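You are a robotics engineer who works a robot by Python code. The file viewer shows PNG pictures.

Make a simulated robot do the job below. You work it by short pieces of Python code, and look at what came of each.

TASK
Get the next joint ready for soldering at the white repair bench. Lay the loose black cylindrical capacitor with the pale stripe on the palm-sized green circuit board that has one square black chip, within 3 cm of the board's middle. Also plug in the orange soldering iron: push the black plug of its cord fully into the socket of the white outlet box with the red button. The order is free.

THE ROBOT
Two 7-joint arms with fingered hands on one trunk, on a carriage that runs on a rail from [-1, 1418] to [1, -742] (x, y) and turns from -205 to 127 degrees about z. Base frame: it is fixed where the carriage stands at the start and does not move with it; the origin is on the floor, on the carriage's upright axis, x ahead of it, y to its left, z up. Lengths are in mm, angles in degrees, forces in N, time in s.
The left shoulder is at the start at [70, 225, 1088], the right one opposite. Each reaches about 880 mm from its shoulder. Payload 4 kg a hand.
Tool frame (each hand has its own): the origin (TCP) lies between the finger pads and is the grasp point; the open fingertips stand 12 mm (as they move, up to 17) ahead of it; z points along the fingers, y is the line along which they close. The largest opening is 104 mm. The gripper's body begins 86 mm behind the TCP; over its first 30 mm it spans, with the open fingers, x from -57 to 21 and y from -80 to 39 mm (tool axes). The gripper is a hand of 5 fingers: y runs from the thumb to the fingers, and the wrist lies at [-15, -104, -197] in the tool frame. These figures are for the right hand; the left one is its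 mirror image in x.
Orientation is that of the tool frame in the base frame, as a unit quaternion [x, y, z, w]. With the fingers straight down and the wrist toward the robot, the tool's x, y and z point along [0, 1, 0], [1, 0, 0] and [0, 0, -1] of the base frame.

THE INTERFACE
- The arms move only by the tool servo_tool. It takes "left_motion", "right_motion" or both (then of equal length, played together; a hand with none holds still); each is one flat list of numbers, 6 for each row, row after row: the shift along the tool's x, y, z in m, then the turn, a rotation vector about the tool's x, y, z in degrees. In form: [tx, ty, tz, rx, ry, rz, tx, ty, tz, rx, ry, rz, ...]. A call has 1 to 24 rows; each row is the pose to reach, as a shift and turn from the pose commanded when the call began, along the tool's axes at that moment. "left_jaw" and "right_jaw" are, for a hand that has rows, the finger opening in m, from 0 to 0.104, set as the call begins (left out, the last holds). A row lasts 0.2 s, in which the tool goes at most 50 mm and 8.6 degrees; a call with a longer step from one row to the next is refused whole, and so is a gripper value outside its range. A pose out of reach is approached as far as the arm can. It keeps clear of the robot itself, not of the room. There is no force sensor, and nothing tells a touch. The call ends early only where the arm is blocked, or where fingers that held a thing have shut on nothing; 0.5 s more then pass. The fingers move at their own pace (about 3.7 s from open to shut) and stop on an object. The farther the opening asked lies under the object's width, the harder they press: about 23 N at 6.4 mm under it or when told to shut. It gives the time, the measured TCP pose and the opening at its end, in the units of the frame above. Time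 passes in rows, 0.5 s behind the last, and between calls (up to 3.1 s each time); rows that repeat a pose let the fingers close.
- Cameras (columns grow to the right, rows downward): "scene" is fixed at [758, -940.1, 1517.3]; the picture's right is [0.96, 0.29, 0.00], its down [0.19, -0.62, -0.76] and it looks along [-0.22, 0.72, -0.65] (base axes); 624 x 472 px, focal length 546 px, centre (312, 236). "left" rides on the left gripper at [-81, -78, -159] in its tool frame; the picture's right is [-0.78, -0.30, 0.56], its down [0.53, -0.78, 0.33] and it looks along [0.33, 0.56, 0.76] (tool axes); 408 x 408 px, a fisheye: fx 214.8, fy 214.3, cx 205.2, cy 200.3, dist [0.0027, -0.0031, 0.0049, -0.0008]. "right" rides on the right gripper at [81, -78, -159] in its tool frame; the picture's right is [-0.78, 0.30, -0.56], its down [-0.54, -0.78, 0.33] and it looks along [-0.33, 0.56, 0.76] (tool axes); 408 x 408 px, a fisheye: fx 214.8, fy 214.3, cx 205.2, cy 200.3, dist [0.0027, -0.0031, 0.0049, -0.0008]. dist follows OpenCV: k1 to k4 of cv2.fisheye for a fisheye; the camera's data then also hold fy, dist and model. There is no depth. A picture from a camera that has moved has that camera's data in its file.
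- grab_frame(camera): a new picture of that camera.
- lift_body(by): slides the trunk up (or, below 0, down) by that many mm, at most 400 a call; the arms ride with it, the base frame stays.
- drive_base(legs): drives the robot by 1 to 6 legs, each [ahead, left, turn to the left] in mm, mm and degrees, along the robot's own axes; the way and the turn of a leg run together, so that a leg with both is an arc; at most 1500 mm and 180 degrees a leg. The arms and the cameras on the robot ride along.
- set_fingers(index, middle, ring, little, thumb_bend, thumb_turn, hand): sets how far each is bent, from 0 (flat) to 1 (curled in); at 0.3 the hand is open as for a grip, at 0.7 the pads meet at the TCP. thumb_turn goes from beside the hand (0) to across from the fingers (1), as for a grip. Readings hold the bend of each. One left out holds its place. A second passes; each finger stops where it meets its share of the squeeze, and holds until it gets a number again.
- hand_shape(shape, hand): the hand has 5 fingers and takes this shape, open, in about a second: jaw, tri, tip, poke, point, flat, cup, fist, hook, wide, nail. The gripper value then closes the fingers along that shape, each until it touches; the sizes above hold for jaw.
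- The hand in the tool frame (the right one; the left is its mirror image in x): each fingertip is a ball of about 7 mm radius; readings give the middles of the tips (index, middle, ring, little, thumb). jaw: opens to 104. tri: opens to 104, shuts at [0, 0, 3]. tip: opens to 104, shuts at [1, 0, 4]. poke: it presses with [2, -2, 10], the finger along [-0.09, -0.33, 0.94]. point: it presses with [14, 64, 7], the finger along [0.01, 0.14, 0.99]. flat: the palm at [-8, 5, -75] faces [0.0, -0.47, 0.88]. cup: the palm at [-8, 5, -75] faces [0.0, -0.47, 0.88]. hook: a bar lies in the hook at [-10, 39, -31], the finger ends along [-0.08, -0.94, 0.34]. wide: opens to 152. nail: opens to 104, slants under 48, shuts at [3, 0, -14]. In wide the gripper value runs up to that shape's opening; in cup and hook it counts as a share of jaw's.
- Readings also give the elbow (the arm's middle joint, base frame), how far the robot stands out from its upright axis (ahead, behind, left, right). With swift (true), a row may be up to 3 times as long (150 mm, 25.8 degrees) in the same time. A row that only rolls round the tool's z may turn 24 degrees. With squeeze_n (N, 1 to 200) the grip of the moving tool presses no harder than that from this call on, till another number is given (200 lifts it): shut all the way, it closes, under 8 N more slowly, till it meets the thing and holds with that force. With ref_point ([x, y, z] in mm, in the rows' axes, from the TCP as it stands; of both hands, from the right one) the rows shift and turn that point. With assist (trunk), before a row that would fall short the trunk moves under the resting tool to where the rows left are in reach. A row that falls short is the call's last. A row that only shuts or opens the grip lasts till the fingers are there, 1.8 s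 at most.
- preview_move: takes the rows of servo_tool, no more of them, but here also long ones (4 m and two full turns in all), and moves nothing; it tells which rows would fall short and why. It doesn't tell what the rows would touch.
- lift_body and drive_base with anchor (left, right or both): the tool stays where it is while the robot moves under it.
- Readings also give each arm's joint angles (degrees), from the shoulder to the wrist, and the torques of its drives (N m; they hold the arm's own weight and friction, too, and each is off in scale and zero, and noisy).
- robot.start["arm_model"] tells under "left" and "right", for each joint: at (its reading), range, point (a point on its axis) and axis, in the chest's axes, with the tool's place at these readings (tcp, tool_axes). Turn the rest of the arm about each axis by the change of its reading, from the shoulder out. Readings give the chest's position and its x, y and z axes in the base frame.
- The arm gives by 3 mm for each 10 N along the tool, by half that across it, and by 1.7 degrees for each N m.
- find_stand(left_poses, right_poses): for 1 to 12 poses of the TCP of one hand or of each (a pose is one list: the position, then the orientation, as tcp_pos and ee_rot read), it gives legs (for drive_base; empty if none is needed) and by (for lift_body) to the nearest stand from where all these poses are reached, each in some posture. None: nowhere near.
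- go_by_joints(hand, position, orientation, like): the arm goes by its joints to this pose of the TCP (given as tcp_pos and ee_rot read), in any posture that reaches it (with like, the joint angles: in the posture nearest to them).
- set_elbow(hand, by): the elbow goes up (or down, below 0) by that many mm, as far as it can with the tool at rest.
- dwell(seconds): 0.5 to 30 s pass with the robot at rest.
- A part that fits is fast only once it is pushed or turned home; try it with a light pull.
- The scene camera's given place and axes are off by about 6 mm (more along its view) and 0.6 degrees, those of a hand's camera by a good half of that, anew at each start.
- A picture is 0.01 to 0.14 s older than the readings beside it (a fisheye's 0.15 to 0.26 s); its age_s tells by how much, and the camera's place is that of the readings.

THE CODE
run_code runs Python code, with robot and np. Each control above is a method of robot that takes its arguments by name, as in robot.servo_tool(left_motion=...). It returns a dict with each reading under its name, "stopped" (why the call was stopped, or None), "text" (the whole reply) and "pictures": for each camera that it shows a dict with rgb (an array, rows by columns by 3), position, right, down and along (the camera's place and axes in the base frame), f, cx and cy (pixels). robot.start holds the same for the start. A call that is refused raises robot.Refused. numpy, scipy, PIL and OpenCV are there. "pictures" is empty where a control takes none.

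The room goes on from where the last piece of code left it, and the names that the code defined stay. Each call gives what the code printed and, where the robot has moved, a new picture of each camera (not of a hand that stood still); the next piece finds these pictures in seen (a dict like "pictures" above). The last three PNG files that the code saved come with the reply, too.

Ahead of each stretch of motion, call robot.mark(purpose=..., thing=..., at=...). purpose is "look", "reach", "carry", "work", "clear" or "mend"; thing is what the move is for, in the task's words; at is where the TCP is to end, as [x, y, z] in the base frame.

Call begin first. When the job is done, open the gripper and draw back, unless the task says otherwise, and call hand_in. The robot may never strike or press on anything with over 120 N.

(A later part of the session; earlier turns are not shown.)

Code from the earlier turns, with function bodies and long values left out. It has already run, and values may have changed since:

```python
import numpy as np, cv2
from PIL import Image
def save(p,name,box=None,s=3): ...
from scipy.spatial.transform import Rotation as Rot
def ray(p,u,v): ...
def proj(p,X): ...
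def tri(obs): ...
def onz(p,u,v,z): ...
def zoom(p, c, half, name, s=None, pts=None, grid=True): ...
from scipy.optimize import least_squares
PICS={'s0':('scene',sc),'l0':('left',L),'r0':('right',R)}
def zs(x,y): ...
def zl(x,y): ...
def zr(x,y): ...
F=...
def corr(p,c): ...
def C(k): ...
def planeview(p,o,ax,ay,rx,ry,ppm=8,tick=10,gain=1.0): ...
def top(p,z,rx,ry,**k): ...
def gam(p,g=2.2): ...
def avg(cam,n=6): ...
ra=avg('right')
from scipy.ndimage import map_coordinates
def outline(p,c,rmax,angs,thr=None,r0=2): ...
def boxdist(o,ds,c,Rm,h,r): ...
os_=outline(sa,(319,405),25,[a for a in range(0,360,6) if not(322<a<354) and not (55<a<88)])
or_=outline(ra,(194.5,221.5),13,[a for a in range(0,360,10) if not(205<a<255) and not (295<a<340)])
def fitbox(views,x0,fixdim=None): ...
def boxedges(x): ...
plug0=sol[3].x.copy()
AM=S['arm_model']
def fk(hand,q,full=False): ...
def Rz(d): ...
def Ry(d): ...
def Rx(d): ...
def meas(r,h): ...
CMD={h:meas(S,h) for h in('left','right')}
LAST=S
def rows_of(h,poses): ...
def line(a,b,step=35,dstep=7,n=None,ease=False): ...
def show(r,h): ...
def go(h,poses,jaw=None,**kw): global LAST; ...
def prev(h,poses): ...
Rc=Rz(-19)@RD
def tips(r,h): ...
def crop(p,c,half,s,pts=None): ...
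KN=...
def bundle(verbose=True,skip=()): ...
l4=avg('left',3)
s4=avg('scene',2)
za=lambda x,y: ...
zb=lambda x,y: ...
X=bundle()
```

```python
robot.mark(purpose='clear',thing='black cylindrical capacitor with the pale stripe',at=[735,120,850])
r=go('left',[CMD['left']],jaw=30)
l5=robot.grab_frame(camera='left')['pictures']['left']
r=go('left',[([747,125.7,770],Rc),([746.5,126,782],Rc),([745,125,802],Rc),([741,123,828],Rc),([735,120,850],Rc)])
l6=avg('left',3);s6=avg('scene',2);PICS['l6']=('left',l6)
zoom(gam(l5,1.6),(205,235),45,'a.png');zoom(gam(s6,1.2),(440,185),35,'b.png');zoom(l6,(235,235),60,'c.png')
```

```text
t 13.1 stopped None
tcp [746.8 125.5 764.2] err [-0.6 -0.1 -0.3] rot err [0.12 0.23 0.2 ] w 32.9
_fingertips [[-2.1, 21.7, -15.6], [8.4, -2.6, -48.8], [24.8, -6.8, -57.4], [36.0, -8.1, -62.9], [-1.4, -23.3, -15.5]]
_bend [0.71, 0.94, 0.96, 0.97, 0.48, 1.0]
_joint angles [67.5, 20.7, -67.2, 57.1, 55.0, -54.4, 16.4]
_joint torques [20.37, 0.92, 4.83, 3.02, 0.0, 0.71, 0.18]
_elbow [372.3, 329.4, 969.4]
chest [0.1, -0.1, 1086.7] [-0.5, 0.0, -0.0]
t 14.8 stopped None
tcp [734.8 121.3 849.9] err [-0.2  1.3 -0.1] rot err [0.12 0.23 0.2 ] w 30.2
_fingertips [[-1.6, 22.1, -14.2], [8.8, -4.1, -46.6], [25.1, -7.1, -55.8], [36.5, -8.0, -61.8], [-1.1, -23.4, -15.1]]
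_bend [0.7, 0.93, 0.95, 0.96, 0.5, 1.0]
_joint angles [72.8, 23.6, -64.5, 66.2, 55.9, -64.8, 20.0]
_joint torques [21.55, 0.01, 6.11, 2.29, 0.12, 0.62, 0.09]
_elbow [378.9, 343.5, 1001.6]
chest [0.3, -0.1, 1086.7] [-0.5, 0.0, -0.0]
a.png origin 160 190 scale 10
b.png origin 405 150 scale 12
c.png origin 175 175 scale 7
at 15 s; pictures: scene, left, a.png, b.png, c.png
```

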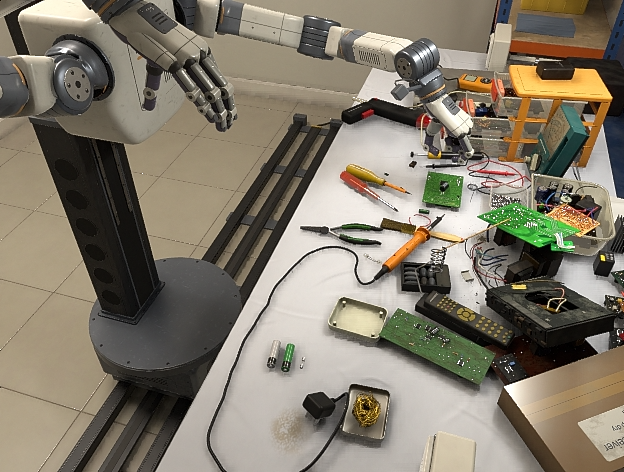

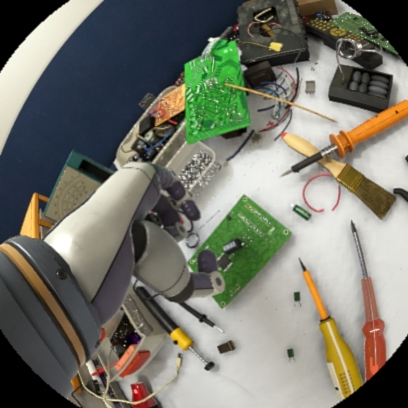

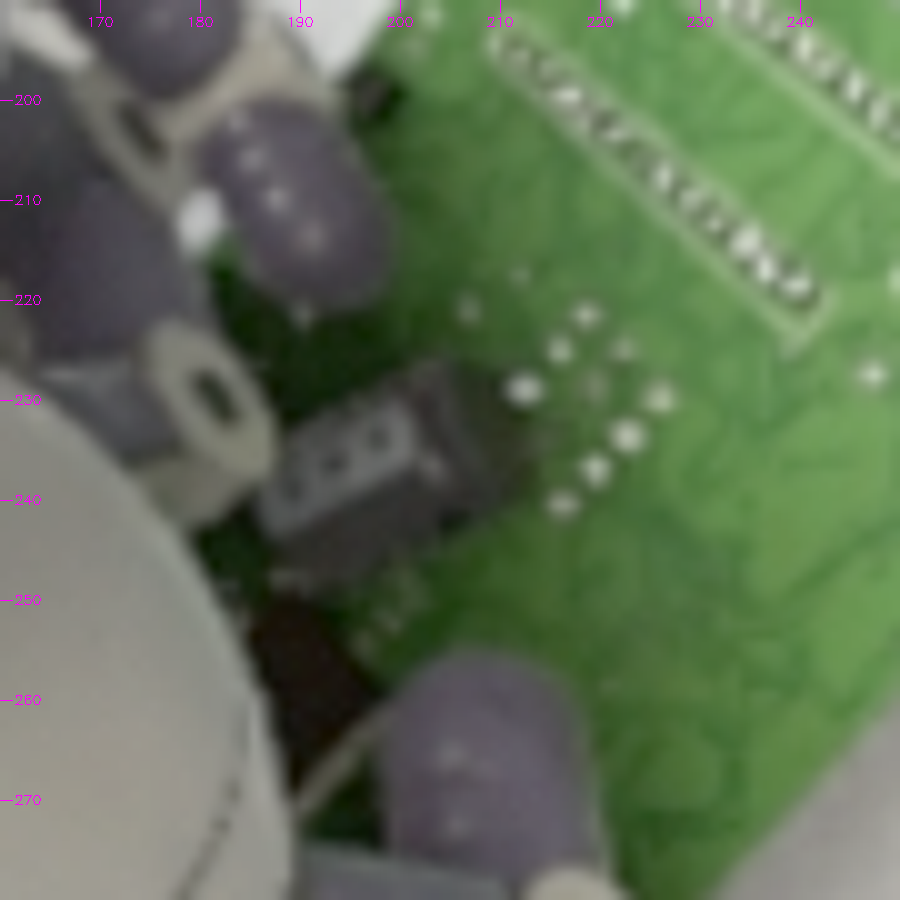

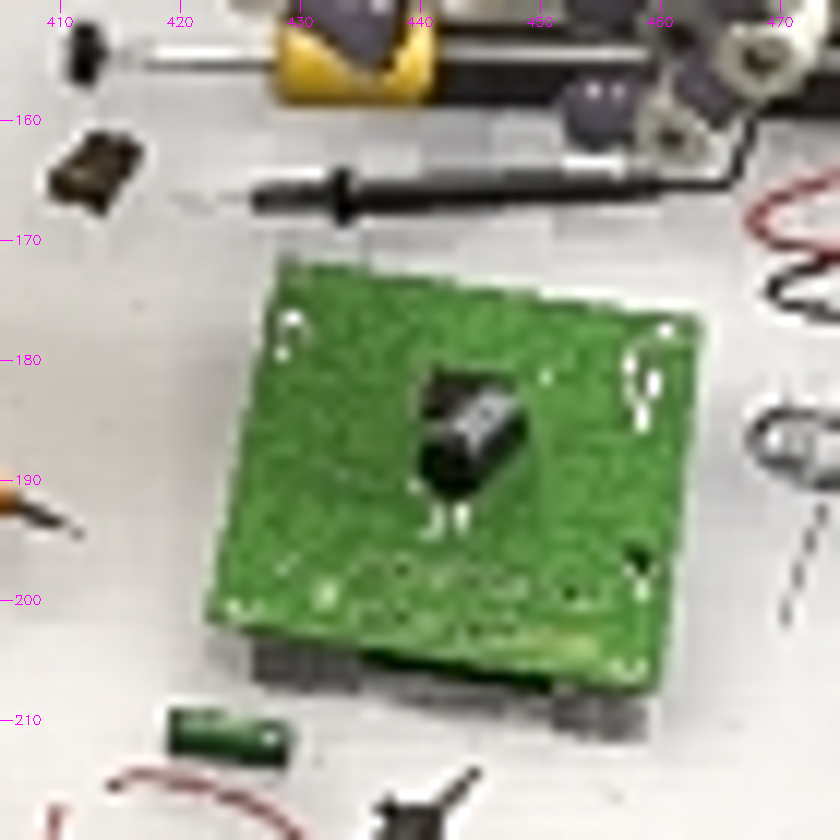

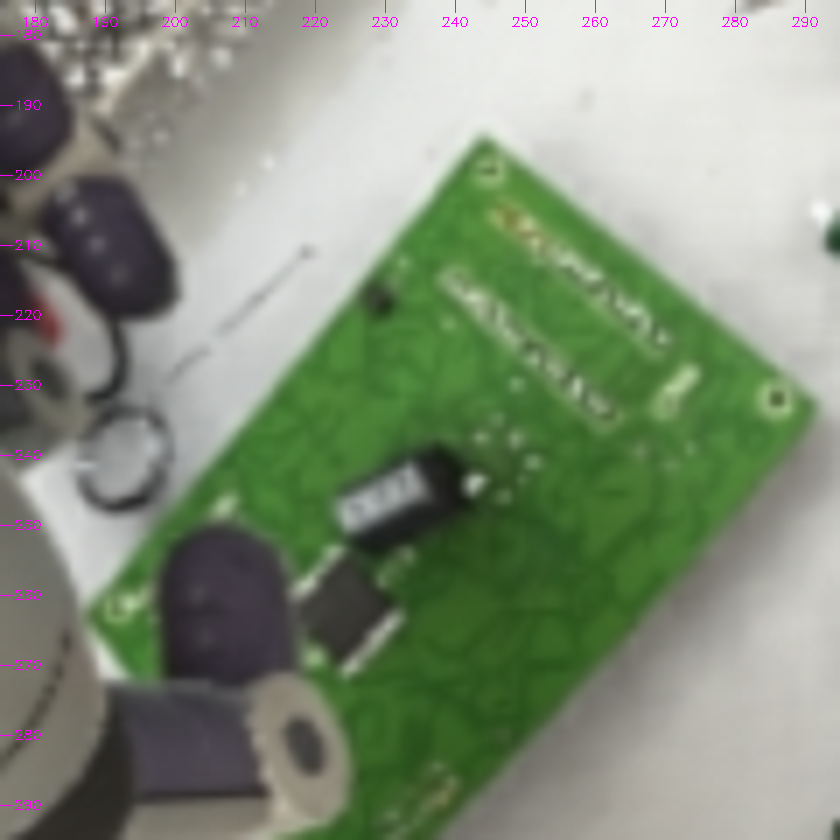

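```python
print('cap on board',tri([(C('s0'),444.3,186.8),(C('l6'),232.8,246.4)]))
s=fitbox([(C('s0'),os_),(C('r0'),or_)],plug0);plug0=s.x
print(round(s.cost,2),s.x[:3].round(1),(2*s.x[6:9]).round(1),s.x[9].round(1),'\n',Rot.from_rotvec(s.x[3:6]).as_matrix().T.round(2))
print('pin tip',tri([(C('s0'),305.7,417.3),(C('r0'),191.4,230)]))
print('box top corners',tri([(C('s0'),437.8,431),(C('l0'),398,64)]),tri([(C('s0'),476,441),(C('l0'),385,55.5)]))
print('plate top',tri([(C('s0'),429,435.5),(C('l0'),400,66.5)]))
def onx(p,u,v,x):
    o,d=ray(p,u,v);return (o+d*(x-o[0])/d[0]).round(1)
print('hole',onx(C('l0'),406,74.3,792))
print('wall foot',onz(C('r0'),745/3,940/3,0),onz(C('r0'),680/3,1190/3,0))
print('rail end',onz(C('r0'),485/3,1060/3,40))
print('bench corner',onz(C('r0'),730/3,690/3,757),onz(C('r0'),760/3,460/3,757))
print('tin',[onz(C('s0'),*q,775) for q in[(350,384),(390,391),(385,438),(342.5,430)]], tri([(C('s0'),389,391.5),(C('r0'),186.5,189)]))
zoom(ra,(290,230),100,'a.png',s=6)
```

```text
cap on board (array([744.2, 124.6, 778.3]), [0.2, 0.2])
5.43 [ 632.9 -501.6  783. ] [35.1 39.3 23.1] 5.8 
 [[-0.84  0.54  0.  ]
 [-0.44 -0.68  0.58]
 [ 0.32  0.49  0.81]]
pin tip (array([ 614.7, -512.7,  758. ]), [0.4, 0.4])
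box top corners (array([ 802. , -542.4,  865.4]), [1.1, 1.1]) (array([ 849.5, -543.1,  867.2]), [1.0, 1.0])
plate top (array([ 794.5, -546.3,  857.9]), [1.1, 1.1])
hole [ 792.  -579.   815.9]
wall foot [  586.1 -1588.      0. ] [ -167.8 -1632.8     0. ]
rail end [ 107.7 -932.3   40. ]
bench corner [ 727.9 -713.   757. ] [1141.6 -671.6  757. ]
tin [array([ 667.1, -446.6,  775. ]), array([ 729.4, -440.7,  775. ]), array([ 737.7, -519.8,  775. ]), array([ 675.9, -525.8,  775. ])] (array([ 727.5, -438.5,  769.2]), [0.6, 0.6])
a.png origin 190 130 scale 6
at 15 s; pictures: a.png
```

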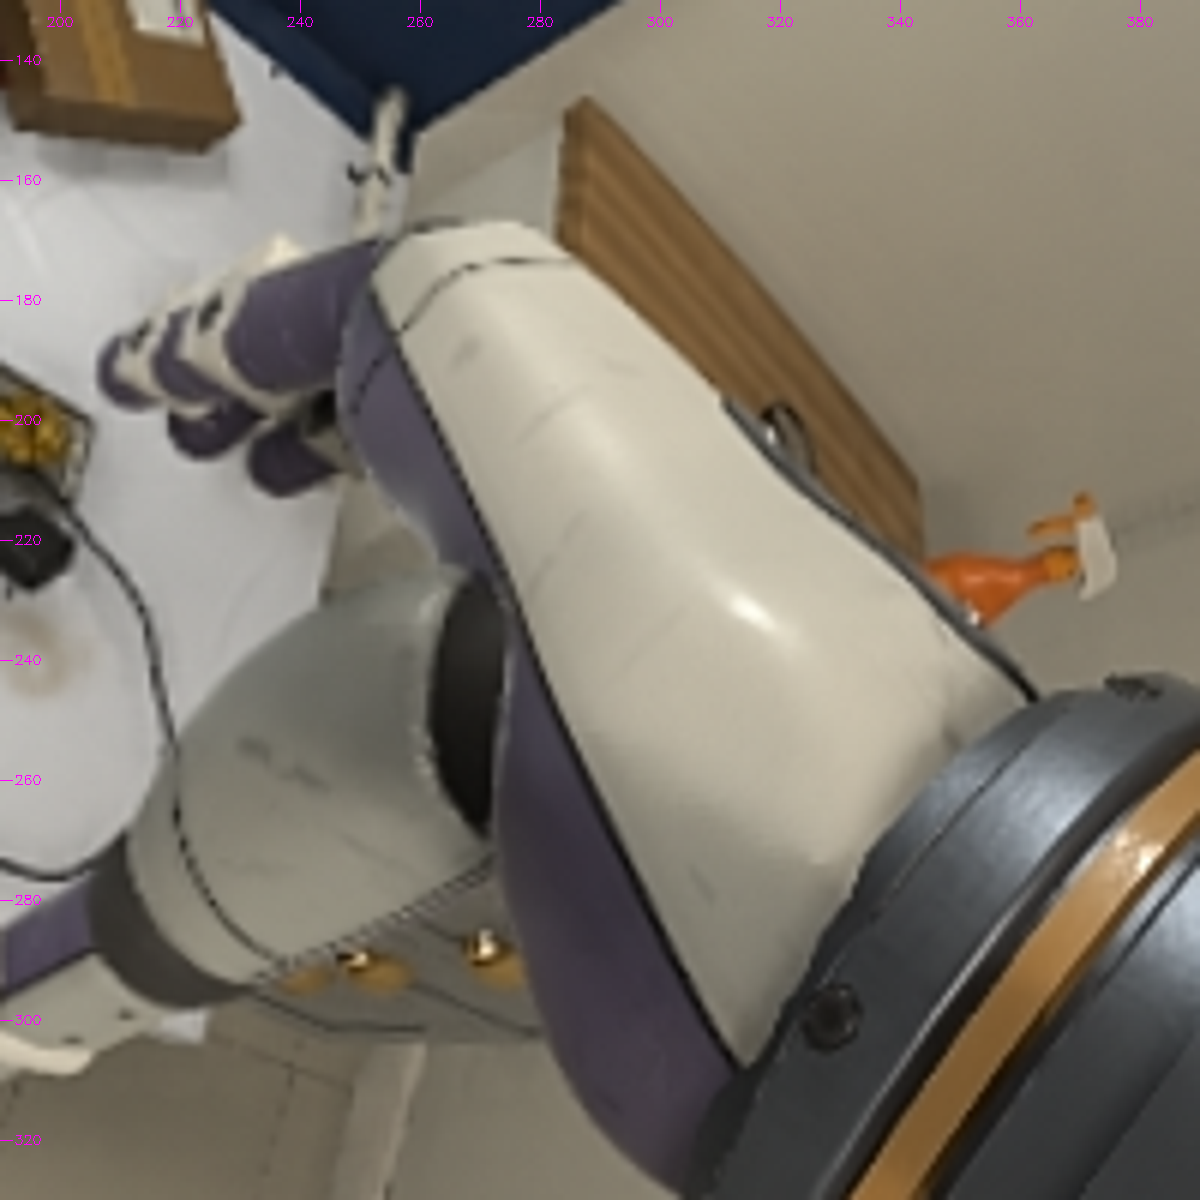

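```python
o,d=ray(C('r0'),372,222)
for y in(-1000,-1200,-1400,-1550):print('spray',(o+d*(y-o[1])/d[1]).round())
o,d=ray(C('r0'),262,303)
print('cab',(o+d*(-1590-o[1])/d[1]).round())
def plugframe(x):
    M=Rot.from_rotvec(x[3:6]).as_matrix()
    return np.array([-M[:,1],-M[:,0],-M[:,2]]).T   # columns: cord, width, pins
PF0=plugframe(plug0);print(PF0.T,np.linalg.det(PF0))
PFend=np.array([[0,0,-1],[0,1,0],[1,0,0.]]).T
def ik(hand,q0,pos,Rm,chest,head=0,it=60):
    q=np.array(q0,float);Rh=Rz(head);pt=Rh.T@(np.array(pos)-chest);Rt=Rh.T@Rm
    lo,hi=np.array(AM[hand]['range']).T
    def res(q):
        p,R_=fk(hand,q);return np.r_[p-pt,300*Rot.from_matrix(R_@Rt.T).as_rotvec(),0.03*(q-q0),0.3*(q-(lo+hi)/2)/(hi-lo)]
    s=least_squares(res,np.clip(q,lo+.01,hi-.01),bounds=(lo,hi))
    return s.x,np.linalg.norm(s.fun[:6]),Rh@fk(hand,s.x,True)[2][3]+chest
al=20
Rg=PF0@Ry(al);Re=PFend@Ry(al);print(Rg.T,Re.T)
for by,head in((-742,0),(-680,0),(-680,-15),(-600,-20)):
    ch=np.array([0,by,1087.]);q=np.array(LAST['left_joint angles'])
    print(by,head)
    keys=[([640,-495,900],Rg),([633,-502,783],Rg),([633,-510,850],Rg),([730,-589,815],Re),([785,-589,815],Re)]
    q,e,el=ik('left',q,*keys[0],ch,head)
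    for a,b in zip(keys[:-1],keys[1:]):
        for p_,R_ in line(a,b,dstep=12):q,e,el=ik('left',q,p_,R_,ch,head)
        print('  ',q.round(),round(e,1),el.round())
pl=lambda p,Rm:[float(v) for v in list(p)+list(Rot.from_matrix(Rm).as_quat())]
print(robot.find_stand(left_poses=[pl(*k) for k in keys])['text'])
```

```text
spray [  795. -1000.  1165.]
spray [  923. -1200.  1122.]
spray [ 1051. -1400.  1078.]
spray [ 1147. -1550.  1045.]
cab [  682. -1590.   123.]
[[ 0.438  0.683 -0.585]
 [ 0.842 -0.54  -0.001]
 [-0.316 -0.492 -0.811]] 1.0
[[ 0.52   0.81  -0.272]
 [ 0.842 -0.54  -0.001]
 [-0.147 -0.229 -0.962]] [[-0.342  0.    -0.94 ]
 [ 0.     1.     0.   ]
 [ 0.94   0.    -0.342]]
-742 0
   [ 53.  45. -50.  77.  85. -62. -10.] 0.0 [ 279. -287.  948.]
   [ 59.  46. -49.  81.  85. -68.  -4.] 0.0 [ 289. -283.  972.]
   [ 29. -10. -19.  75. -64. -67. 143.] 0.0 [ 246. -581.  803.]
   [ 39. -10. -17.  59. -64. -63. 149.] 0.0 [ 294. -584.  840.]
-680 0
   [ 55.  41. -54.  81.  79. -60.  -1.] 0.0 [ 296. -245.  943.]
   [ 61.  41. -53.  84.  80. -66.   4.] 0.0 [ 309. -243.  969.]
   [ 33. -12. -28.  68. -63. -74. 150.] 0.0 [ 266. -534.  820.]
   [ 44. -14. -26.  49. -63. -69. 157.] 0.0 [ 311. -544.  863.]
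-680 -15
   [ 49.  68. -57.  94.  89. -47.   4.] 0.0 [ 316. -212. 1002.]
   [ 55.  69. -55.  97.  89. -55.   9.] 0.0 [ 321. -210. 1019.]
   [ 30.  11. -32.  85. -49. -89. 152.] 0.0 [ 315. -474.  804.]
   [ 37.   9. -31.  72. -47. -83. 155.] 0.0 [ 347. -493.  829.]
-600 -20
   [ 51.  68. -61. 100.  79. -45.  20.] 0.0 [ 358. -162. 1004.]
   [ 57.  69. -58. 103.  81. -54.  23.] 0.0 [ 364. -162. 1021.]
   [ 36.  11. -40.  80. -45. -98. 158.] 0.0 [ 357. -434.  823.]
   [ 42.   9. -39.  66. -43. -91. 161.] 0.0 [ 382. -454.  848.]
legs: [[0.5, -674.3, 0.0], [0.0, 0.0, -15.0]]
by: -100.0
at 15 s; pictures: scene
```

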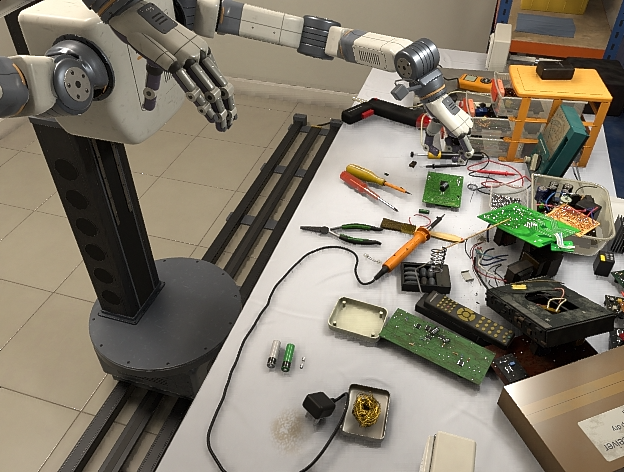

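```python
def ik_el(hand,q0,pos,Rm,chest,head,ez):
    Rh=Rz(head);pt=Rh.T@(np.array(pos)-chest);Rt=Rh.T@Rm
    def res(q):
        p,R_,P=fk(hand,q,True);return np.r_[p-pt,300*Rot.from_matrix(R_@Rt.T).as_rotvec(),0.2*(P[3][2]+chest[2]-ez)]
    s=least_squares(res,q0);return s.x.round(),(Rh@fk(hand,s.x,True)[2][3]+chest).round()
for al in(20,30):
  for by,head,cz in((-740,0,1087),(-740,0,1000),(-700,-15,1087)):
    print(al,by,head,cz)
    for ez in(830,880,930):
        print('   ',*ik_el('left',np.array([39,-10,-17,59,-64,-63,149.]),[770,-589,815],PFend@Ry(al),np.array([0,by,cz]),head,ez))
```

```text
20 -740 0 1087
    [ 37.  -7. -23.  63. -60. -67. 149.] [ 287. -567.  830.]
    [ 51.   8. -59.  63. -29. -83. 165.] [ 338. -482.  880.]
    [ 62.  12. -80.  63. -11. -87. 177.] [ 367. -461.  930.]
20 -740 0 1000
    [ 58.  12. -60.  73. -21. -91. 158.] [ 360. -462.  830.]
    [ 68.  16. -78.  73.  -6. -93. 169.] [ 380. -442.  880.]
    [ 78.  16. -94.  73.   8. -93. 180.] [ 394. -439.  930.]
20 -700 -15 1087
    [ 36.  16. -36.  78. -41. -87. 156.] [ 348. -475.  830.]
    [ 47.  25. -58.  78. -23. -95. 169.] [ 388. -436.  880.]
    [ 58.  29. -78.  78.  -8. -98. 180.] [ 418. -423.  930.]
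30 -740 0 1087
    [ 39. -12. -15.  64. -58. -70. 134.] [ 293. -591.  841.]
    [ 41. -33.  23.  64. -90. -48. 127.] [ 272. -695.  880.]
    [  50.  -43.   49.   64. -113.  -35.  131.] [ 275. -737.  930.]
30 -740 0 1000
    [ 58.   9. -52.  71. -18. -93. 146.] [ 363. -480.  830.]
    [ 68.  14. -71.  71.  -2. -95. 157.] [ 382. -451.  880.]
    [ 78.  16. -87.  71.  13. -94. 168.] [ 395. -442.  930.]
30 -700 -15 1087
    [ 37.  12. -29.  78. -38. -89. 143.] [ 349. -496.  830.]
    [ 47.  24. -52.  78. -18. -97. 157.] [ 390. -445.  880.]
    [ 58.  29. -71.  78.  -3. -99. 169.] [ 418. -425.  930.]
at 15 s; pictures: none, as the robot has not moved
```

```python
al=30;Rg=PF0@Ry(al);Re=PFend@Ry(al)
robot.mark(purpose='reach',thing='black plug of the soldering iron',at=[633,-502,790])
r=robot.hand_shape(shape='tri',hand='left')
r=go('left',line(CMD['left'],([630,240,900],Rg),step=30,ease=True),jaw=58,squeeze_n=200)
l7=avg('left',2);PICS['l7']=('left',l7);r7=r
r=robot.drive_base(legs=[[0,-735,0]]);LAST=r
print(r['text'])
```

```text
t 18.1 stopped None
tcp [628.6 240.9 900.1] err [-1.4  0.9  0.1] rot err [0.12 0.01 0.02] w 57.3
_fingertips [[-9.1, 35.8, 3.3], [8.9, 36.4, 3.5], [25.1, -7.1, -55.8], [36.0, -7.8, -61.6], [0.2, -36.8, 4.1]]
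_bend [0.48, 0.48, 0.95, 0.96, 0.48, 1.0]
_joint angles [67.9, 49.8, -55.6, 88.5, 80.0, -69.3, 1.3]
_joint torques [17.43, 2.51, 6.56, 2.38, 0.28, 0.62, 0.13]
_elbow [289.3, 474.6, 1009.0]
chest [0.3, -0.1, 1086.2] [-0.5, 0.0, -0.0]
clock: 22.2
left_tcp_pos: [629.9, -501.1, 900.6]
left_ee_rot: [0.876, 0.479, -0.044, 0.023]
left_gripper_width: 57.3
left_shape: tri
left_bend: [0.48, 0.48, 0.95, 0.96, 0.48, 1.0]
left_fingertips: [[-9.1, 35.8, 3.3], [8.9, 36.4, 3.5], [25.1, -7.1, -55.8], [36.0, -7.8, -61.6], [0.2, -36.8, 4.1]]
left_joint angles: [67.9, 49.7, -55.6, 88.6, 79.9, -69.4, 1.4]
left_joint torques: [16.4, 2.86, 6.98, 1.95, 0.46, 0.78, 0.09]
left_elbow: [290.6, -269.0, 1009.6]
right_tcp_pos: [406.2, -1095.8, 1161.3]
right_ee_rot: [0.707, 0.708, -0.001, 0.001]
right_gripper_width: 103.6
right_shape: jaw
right_bend: [0.3, 0.3, 0.3, 0.3, 0.3, 0.97]
right_fingertips: [[5.5, 57.8, 3.1], [-10.7, 59.0, 3.8], [-28.5, 58.9, -0.3], [-43.0, 56.8, -18.8], [0.4, -59.7, 1.9]]
right_joint angles: [13.6, 114.0, 24.7, 116.0, -70.3, 80.0, -145.9]
right_joint torques: [3.76, 12.17, 5.11, -5.92, -0.58, -0.69, 0.17]
right_elbow: [55.6, -1273.9, 1234.1]
trunk travel left (down, up): [-582.0, 358.0]
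robot x, y, heading: [3.3, -744.5, -0.0]
stands out: [698.0, 228.0, 2380.0, 610.0]
chest position: [1.4, -741.1, 1086.6]
chest axes: [[1.0, 0.0001, 0.0002], [-0.0001, 1.0, -0.001], [-0.0002, 0.001, 1.0]]
at 22 s; pictures: scene, right, left
```

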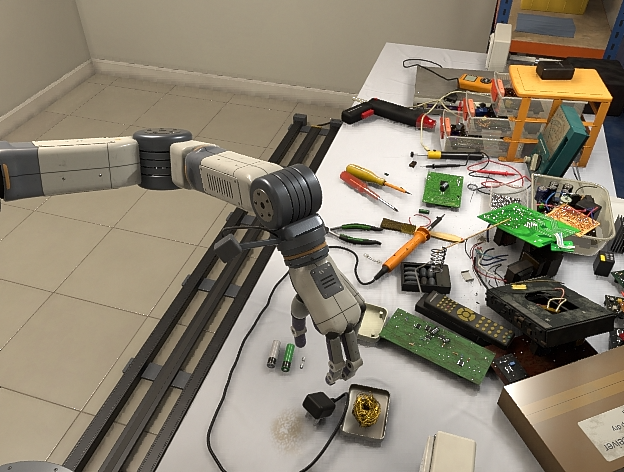

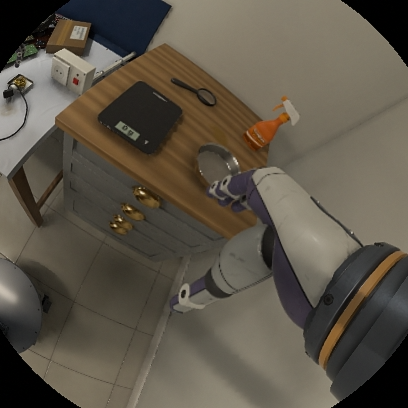

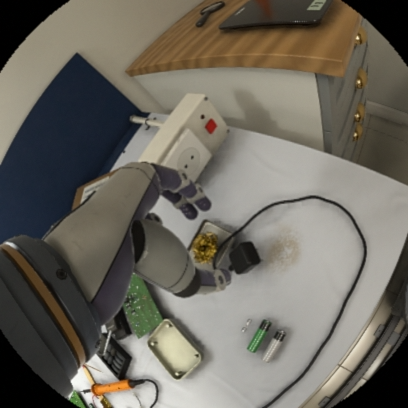

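```python
r8=r
l8=avg('left',5);s8=avg('scene',2);rr8=avg('right',3);PICS['l8']=('left',l8);PICS['r8']=('right',rr8)
zoom(l8,(192,145),50,'a.png',s=11)
zoom(gam(l8,1.8),(238,255),35,'b.png',pts=proj(C('l8'),boxedges(plug0)))
zoom(l8,(190,320),110,'c.png',s=6,pts=proj(C('l8'),np.array([X[n] for n in X])))
```

```text
a.png origin 142 95 scale 11
b.png origin 203 220 scale 12
c.png origin 80 210 scale 6
at 22 s; pictures: a.png, b.png, c.png
```

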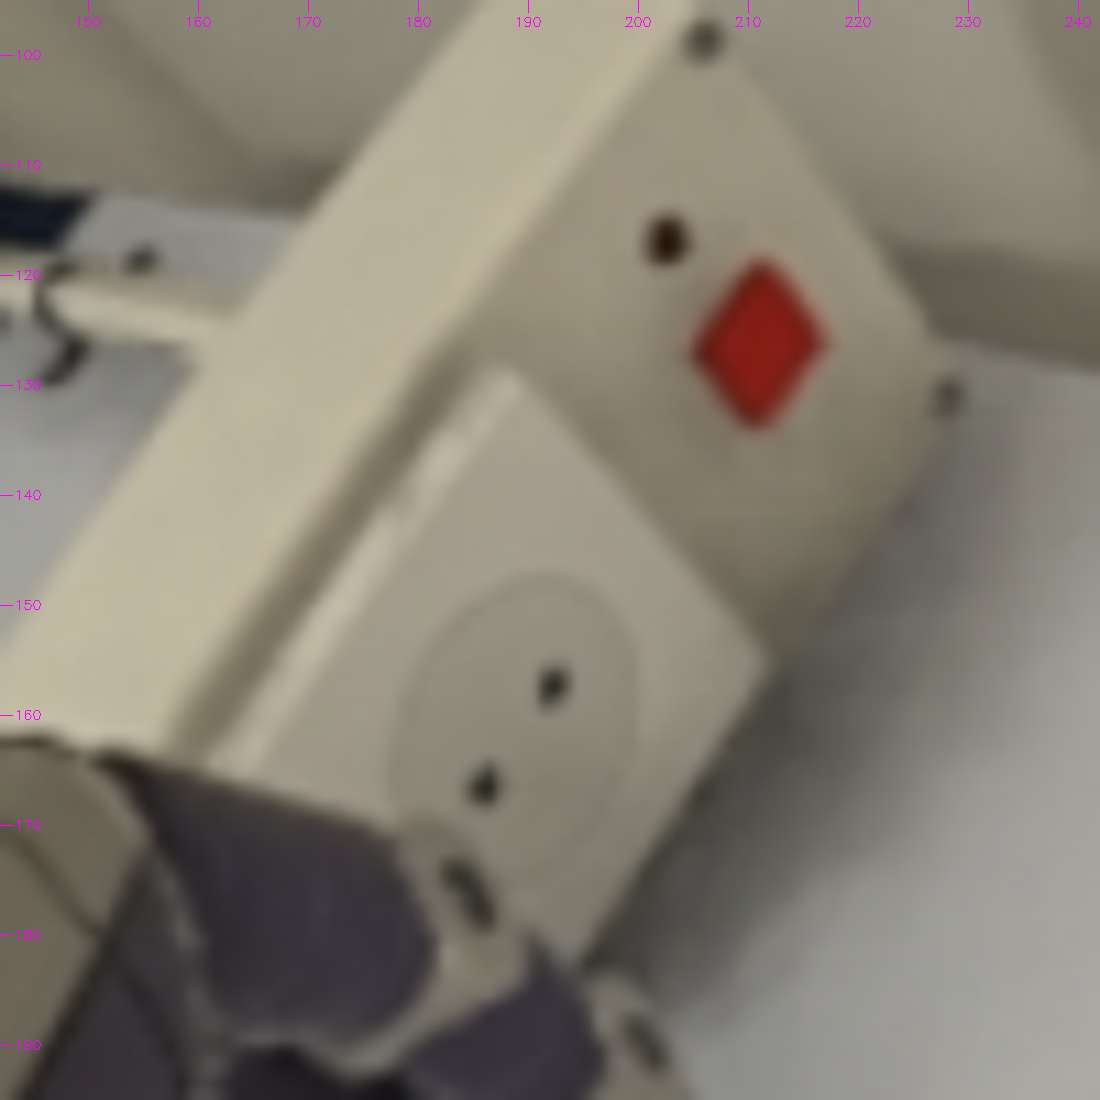

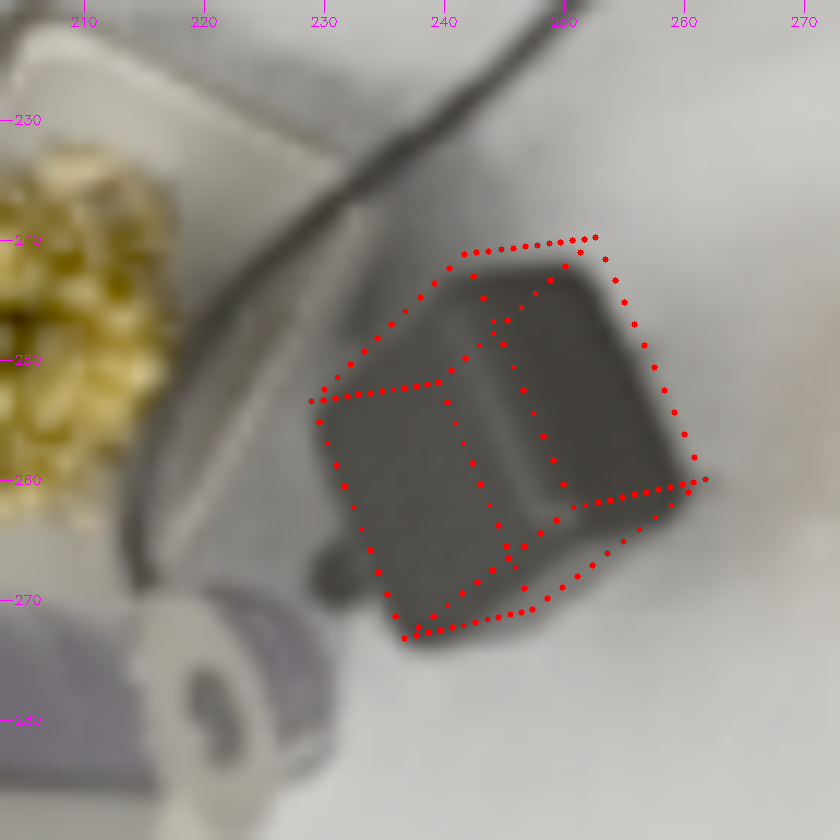

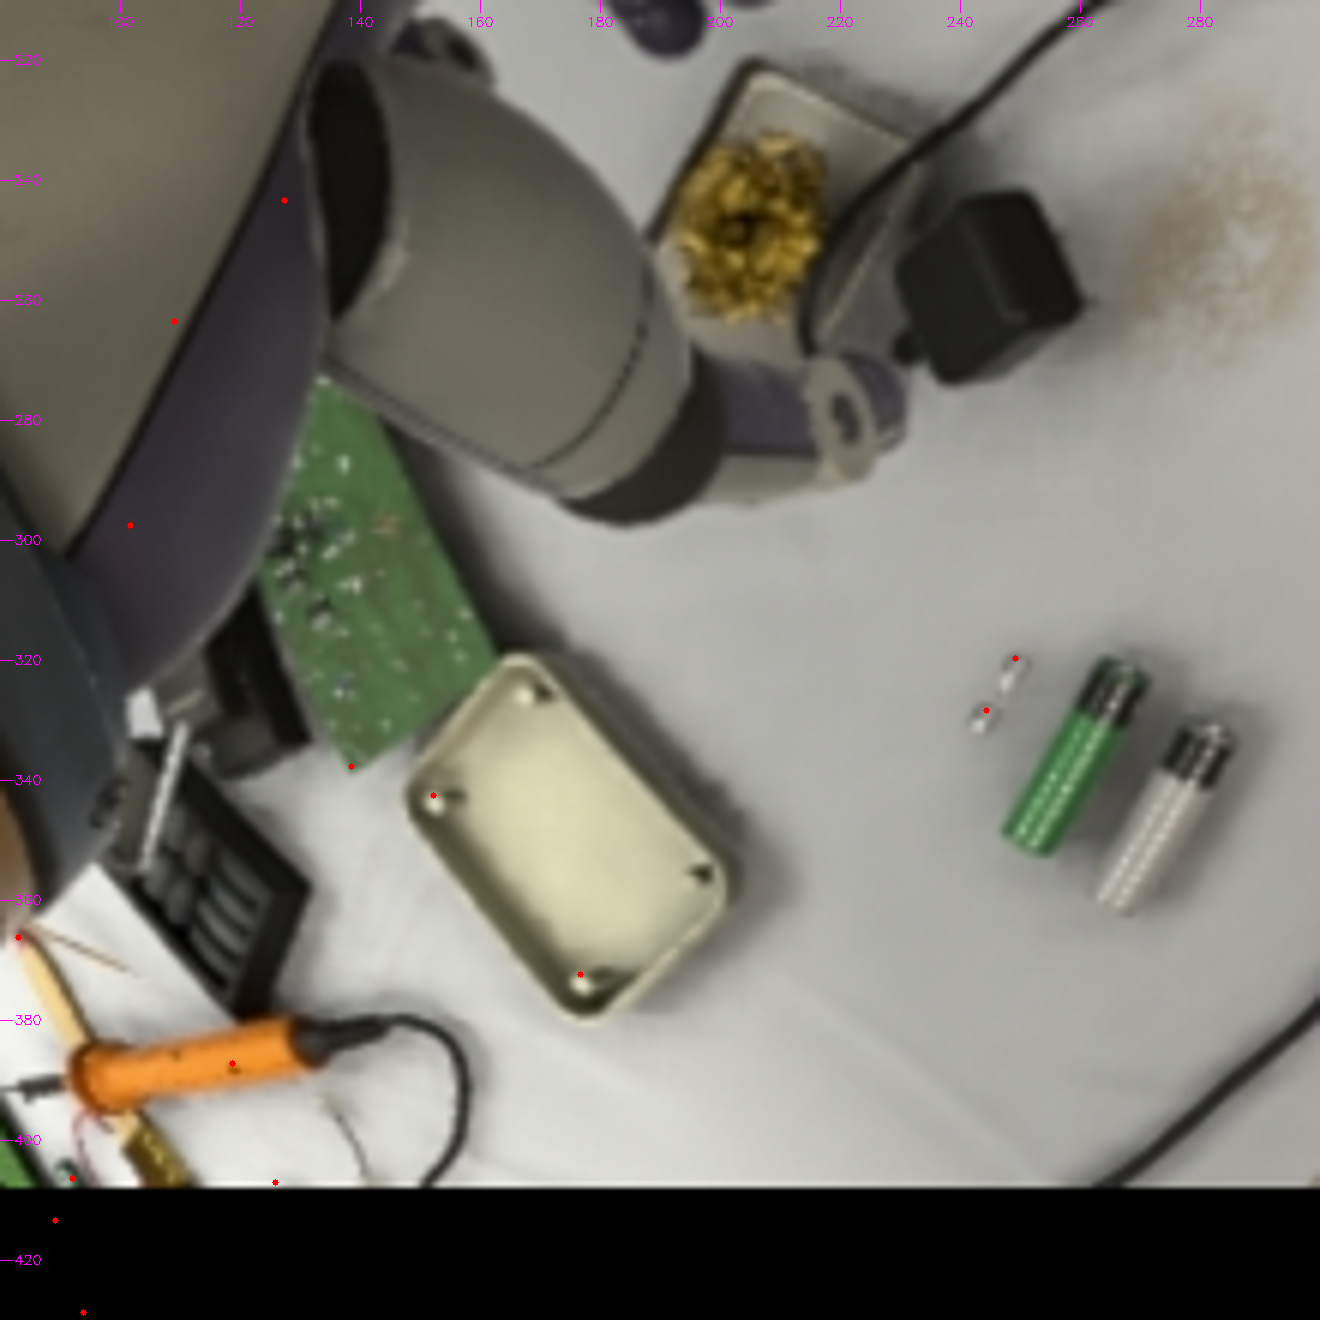

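```python
zc=lambda x,y:(80+x/6,210+y/6);za=lambda x,y:(142+x/11,95+y/11)
for n,uv in dict(post1=zc(582,983),post2=zc(435,803),gb1=zc(352,775),irondot=zc(233,1069),fuse1=zc(984,718),fuse2=zc(1014,666)).items():F[n]['l8']=uv
t8=tips(r8,'left')
zoom(rr8,(50,80),50,'a.png',s=11)
Image.fromarray(np.hstack([crop(s8,(325,360),40,11,proj(C('s0'),t8)),crop(l8,(210,240),55,8,proj(C('l8'),t8))])).save('b.png')
# cord: darkness along rays in 3 views
def dark(p,W):
    g=p['rgb'].astype(float).mean(2);uv=proj(p,W)-.5;return map_coordinates(g,[uv[...,1],uv[...,0]],order=1)
for q in[(340,397),(346,393.5),(348,400),(346.5,408),(343.5,417),(339,426),(334,435),(329,443),(323,451),(316,460)]:
    o,d=ray(C('s0'),*q);zz=np.arange(755,810,.5);W=o+d*((zz-o[2])/d[2])[:,None]
    a,b=dark(C('l8'),W),dark(C('r0'),W);print(q,W[np.argmin(a)].round(),W[np.argmin(b)].round(),W[np.argmin(a+b)].round())
```

```text
a.png origin 0 30 scale 11
/tmp/_t.jpg origin 285 320 scale 11
/tmp/_t.jpg origin 155 185 scale 8
(340, 397) [ 662. -492.  804.] [ 661. -489.  799.] [ 662. -491.  802.]
(346, 393.5) [ 667. -472.  786.] [ 667. -473.  787.] [ 667. -473.  787.]
(348, 400) [ 672. -481.  784.] [ 673. -484.  790.] [ 672. -481.  785.]
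(346.5, 408) [ 673. -494.  782.] [ 673. -493.  782.] [ 673. -493.  782.]
(343.5, 417) [ 672. -507.  778.] [ 672. -508.  780.] [ 672. -507.  778.]
(339, 426) [ 669. -521.  774.] [ 667. -510.  755.] [ 667. -510.  755.]
(334, 435) [ 666. -535.  770.] [ 664. -526.  755.] [ 664. -526.  755.]
(329, 443) [ 662. -548.  769.] [ 660. -540.  755.] [ 662. -548.  770.]
(323, 451) [ 657. -562.  770.] [ 657. -563.  770.] [ 657. -562.  770.]
(316, 460) [ 651. -577.  767.] [ 651. -578.  769.] [ 651. -577.  768.]
at 22 s; pictures: a.png, b.png
```

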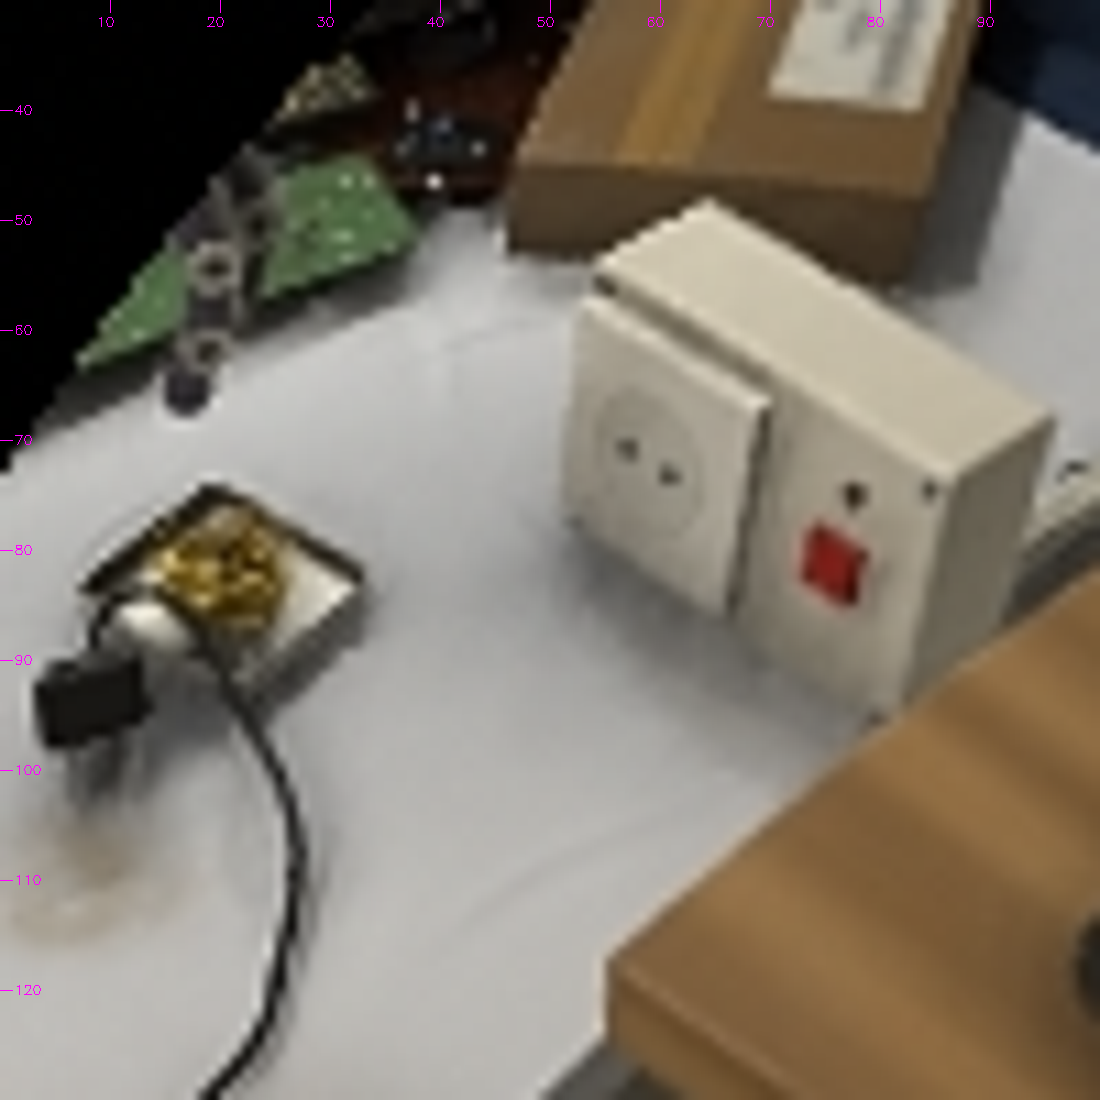

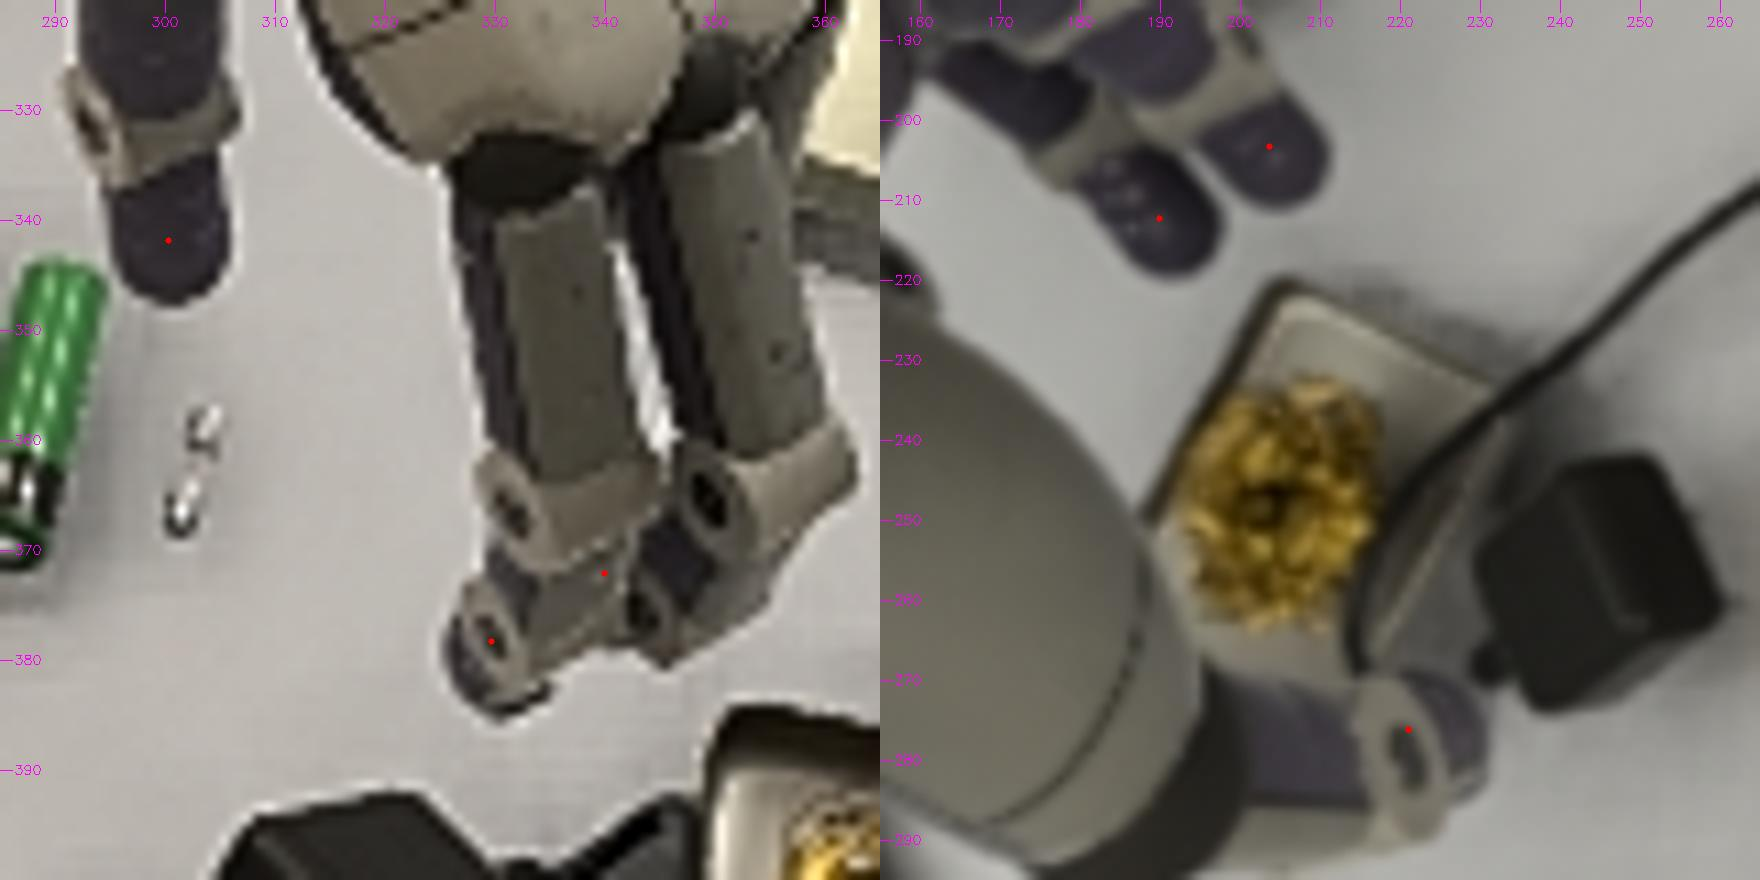

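```python
def blob(p,uv,rad=3.0):
    g=p['rgb'].astype(float).mean(2);c=np.array(uv,float)
    for _ in range(4):
        xs,ys=np.meshgrid(np.arange(-rad,rad+.01,.25),np.arange(-rad,rad+.01,.25));rr=np.hypot(xs,ys)
        v=map_coordinates(g,[c[1]+ys-.5,c[0]+xs-.5],order=3)
        bg=np.median(v[(rr>rad-.6)&(rr<=rad)]);w=np.clip(bg-v-0.2*(bg-v.min()),0,None)*(rr<=rad)
        c=c+np.array([(w*xs).sum(),(w*ys).sum()])/w.sum()
    return tuple(c)
zq=lambda x,y:(x/11,30+y/11)
F['hL']=dict(l8=blob(l8,za(485,786)),r8=blob(rr8,zq(627,447),2),l0=(406,74.3))
F['hR']=dict(l8=blob(l8,za(552,685)),r8=blob(rr8,zq(668,475),2))
F['lamp']=dict(l8=blob(l8,za(667,240),4),r8=blob(rr8,zq(854,493),2.2))
F['red']=dict(l8=za(759,345),r8=zq(833,565))
F['scr1']=dict(l8=za(703,40),r8=zq(929,488))
F['scr2']=dict(l8=za(947,396),r8=zq(875,718))
F['scr3']=dict(s0=(435.3,435),r8=zq(603,281),l0=(399.3,64.8))
F['bx2']=dict(s0=(476,441),l0=(385,55.5),r8=zq(708,199))
F['gb2']['r8']=zq(420,238)
F['wool']=dict(l8=(155+(1272-880)/8,185+503/8),s0=(1098/3,1221/3))
KN+=[('s0',t8[4],(300.5,342.5)),('l8',t8[0],(204.5,204.5)),('l8',t8[1],(190.7,212.9)),('r8',t8[0],zq(186,392))]
old=set(X)-{'post1','fuse1'}
X=bundle(skip=old)
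ol8=outline(l8,(244.5,258),25,[a for a in range(0,360,6) if not(125<a<165) and not(a<16) and not(195<a<255)],thr=60)
s=fitbox([(C('s0'),os_),(C('r0'),or_),(C('l8'),ol8)],plug0);plug1=s.x
print(round(s.cost,2),s.x[:3].round(1),(2*s.x[6:9]).round(1),s.x[9].round(1),'\n',plugframe(plug1).T)
zoom(gam(l8,1.8),(243,257),25,'b.png',pts=np.vstack([ol8,proj(C('l8'),boxedges(plug1))]))
print(np.linalg.norm(X['hL']-X['hR']))
```

```text
{'scene': array([ 1.44,  3.7 ,  8.46,  0.06, -0.16,  0.11]), 'left': array([-0.  ,  1.43, -0.83,  0.14,  0.07,  0.21]), 'right': array([ 1.05, -4.57, -4.47, -0.16,  0.02, -0.02])}
rms 0.24488000370838003 [('kn', 'l0', array([0.6, 1.3]))]
post1 [ 613.5 -279.8  773.3]
fuse1 [ 578.8 -411.9  761.4]
hL [ 790.5 -576.6  818.1]
hR [ 790.8 -595.9  817.7]
lamp [ 799.6 -664.3  844. ]
red [ 795.8 -664.2  818.5]
scr1 [ 798.9 -691.2  863.4]
scr2 [ 797.7 -691.1  771. ]
scr3 [ 799.3 -545.8  863.1]
bx2 [ 848.6 -541.9  868.4]
wool [ 699.5 -479.4  778.7]
18.05 [ 632.4 -500.7  784.5] [33.5 38.2 22.3] 4.1 
 [[ 0.454  0.677 -0.58 ]
 [ 0.847 -0.531  0.043]
 [-0.279 -0.51  -0.814]]
b.png origin 218 232 scale 18
19.294043884495107
at 22 s; pictures: b.png
```

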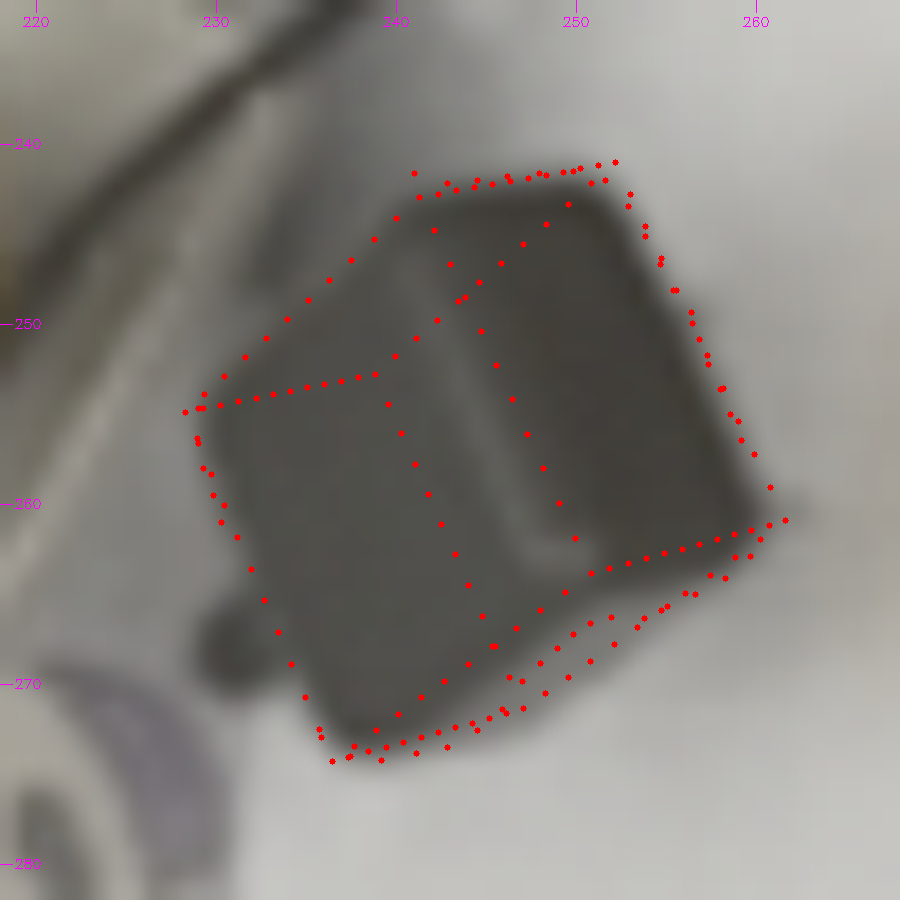

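```python
w=np.array([0.845,-0.535,0.0]);w/=np.linalg.norm(w)
p_=np.array([-0.3,-0.5,-0.812]);p_-=w*(p_@w);p_/=np.linalg.norm(p_)
PF1=np.array([np.cross(w,p_),w,p_]).T
for al in(15,22):
    Rg=PF1@Ry(al);Re=PFend@Ry(al)
    pp=[([633,-500,840],Rg),([633,-500,790],Rg),([633,-510,840],Rg)]
    pp+=line(pp[-1],([735,-586,820],Re),n=14)+[([760,-586,820],Re),([790,-586,820],Re)]
    print(al);prev('left',pp)
```

```text
15
left hand would fall short: row 1, 2, 3, 4, 5, 6, 7, 8, 9, 10, 11, 12, 13, 14, 15, 16, 17, 18, 19 (row 1: the arm is stretched; short by 223.0 mm and 4.0 degrees; no clear posture reaches the last pose from here; with assist the robot looks for a place from which the rows are in reach)
left fingertips at the last pose, as now bent (base frame): [[797.0, -1292.0, 826.0], [792.0, -1292.0, 808.0], [730.0, -1335.0, 808.0], [722.0, -1336.0, 799.0], [793.0, -1365.0, 817.0]]
22
left hand would fall short: row 1, 2, 3, 4, 5, 6, 7, 8, 9, 10, 11, 12, 13, 14, 15, 16, 17, 18, 19 (row 1: the arm would meet the robot's body; short by 229.0 mm and 2.0 degrees; no clear posture reaches the last pose from here; with assist the robot looks for a place from which the rows are in reach)
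left fingertips at the last pose, as now bent (base frame): [[797.0, -1292.0, 825.0], [791.0, -1292.0, 808.0], [729.0, -1335.0, 816.0], [720.0, -1336.0, 808.0], [793.0, -1365.0, 817.0]]
at 22 s; pictures: scene
```

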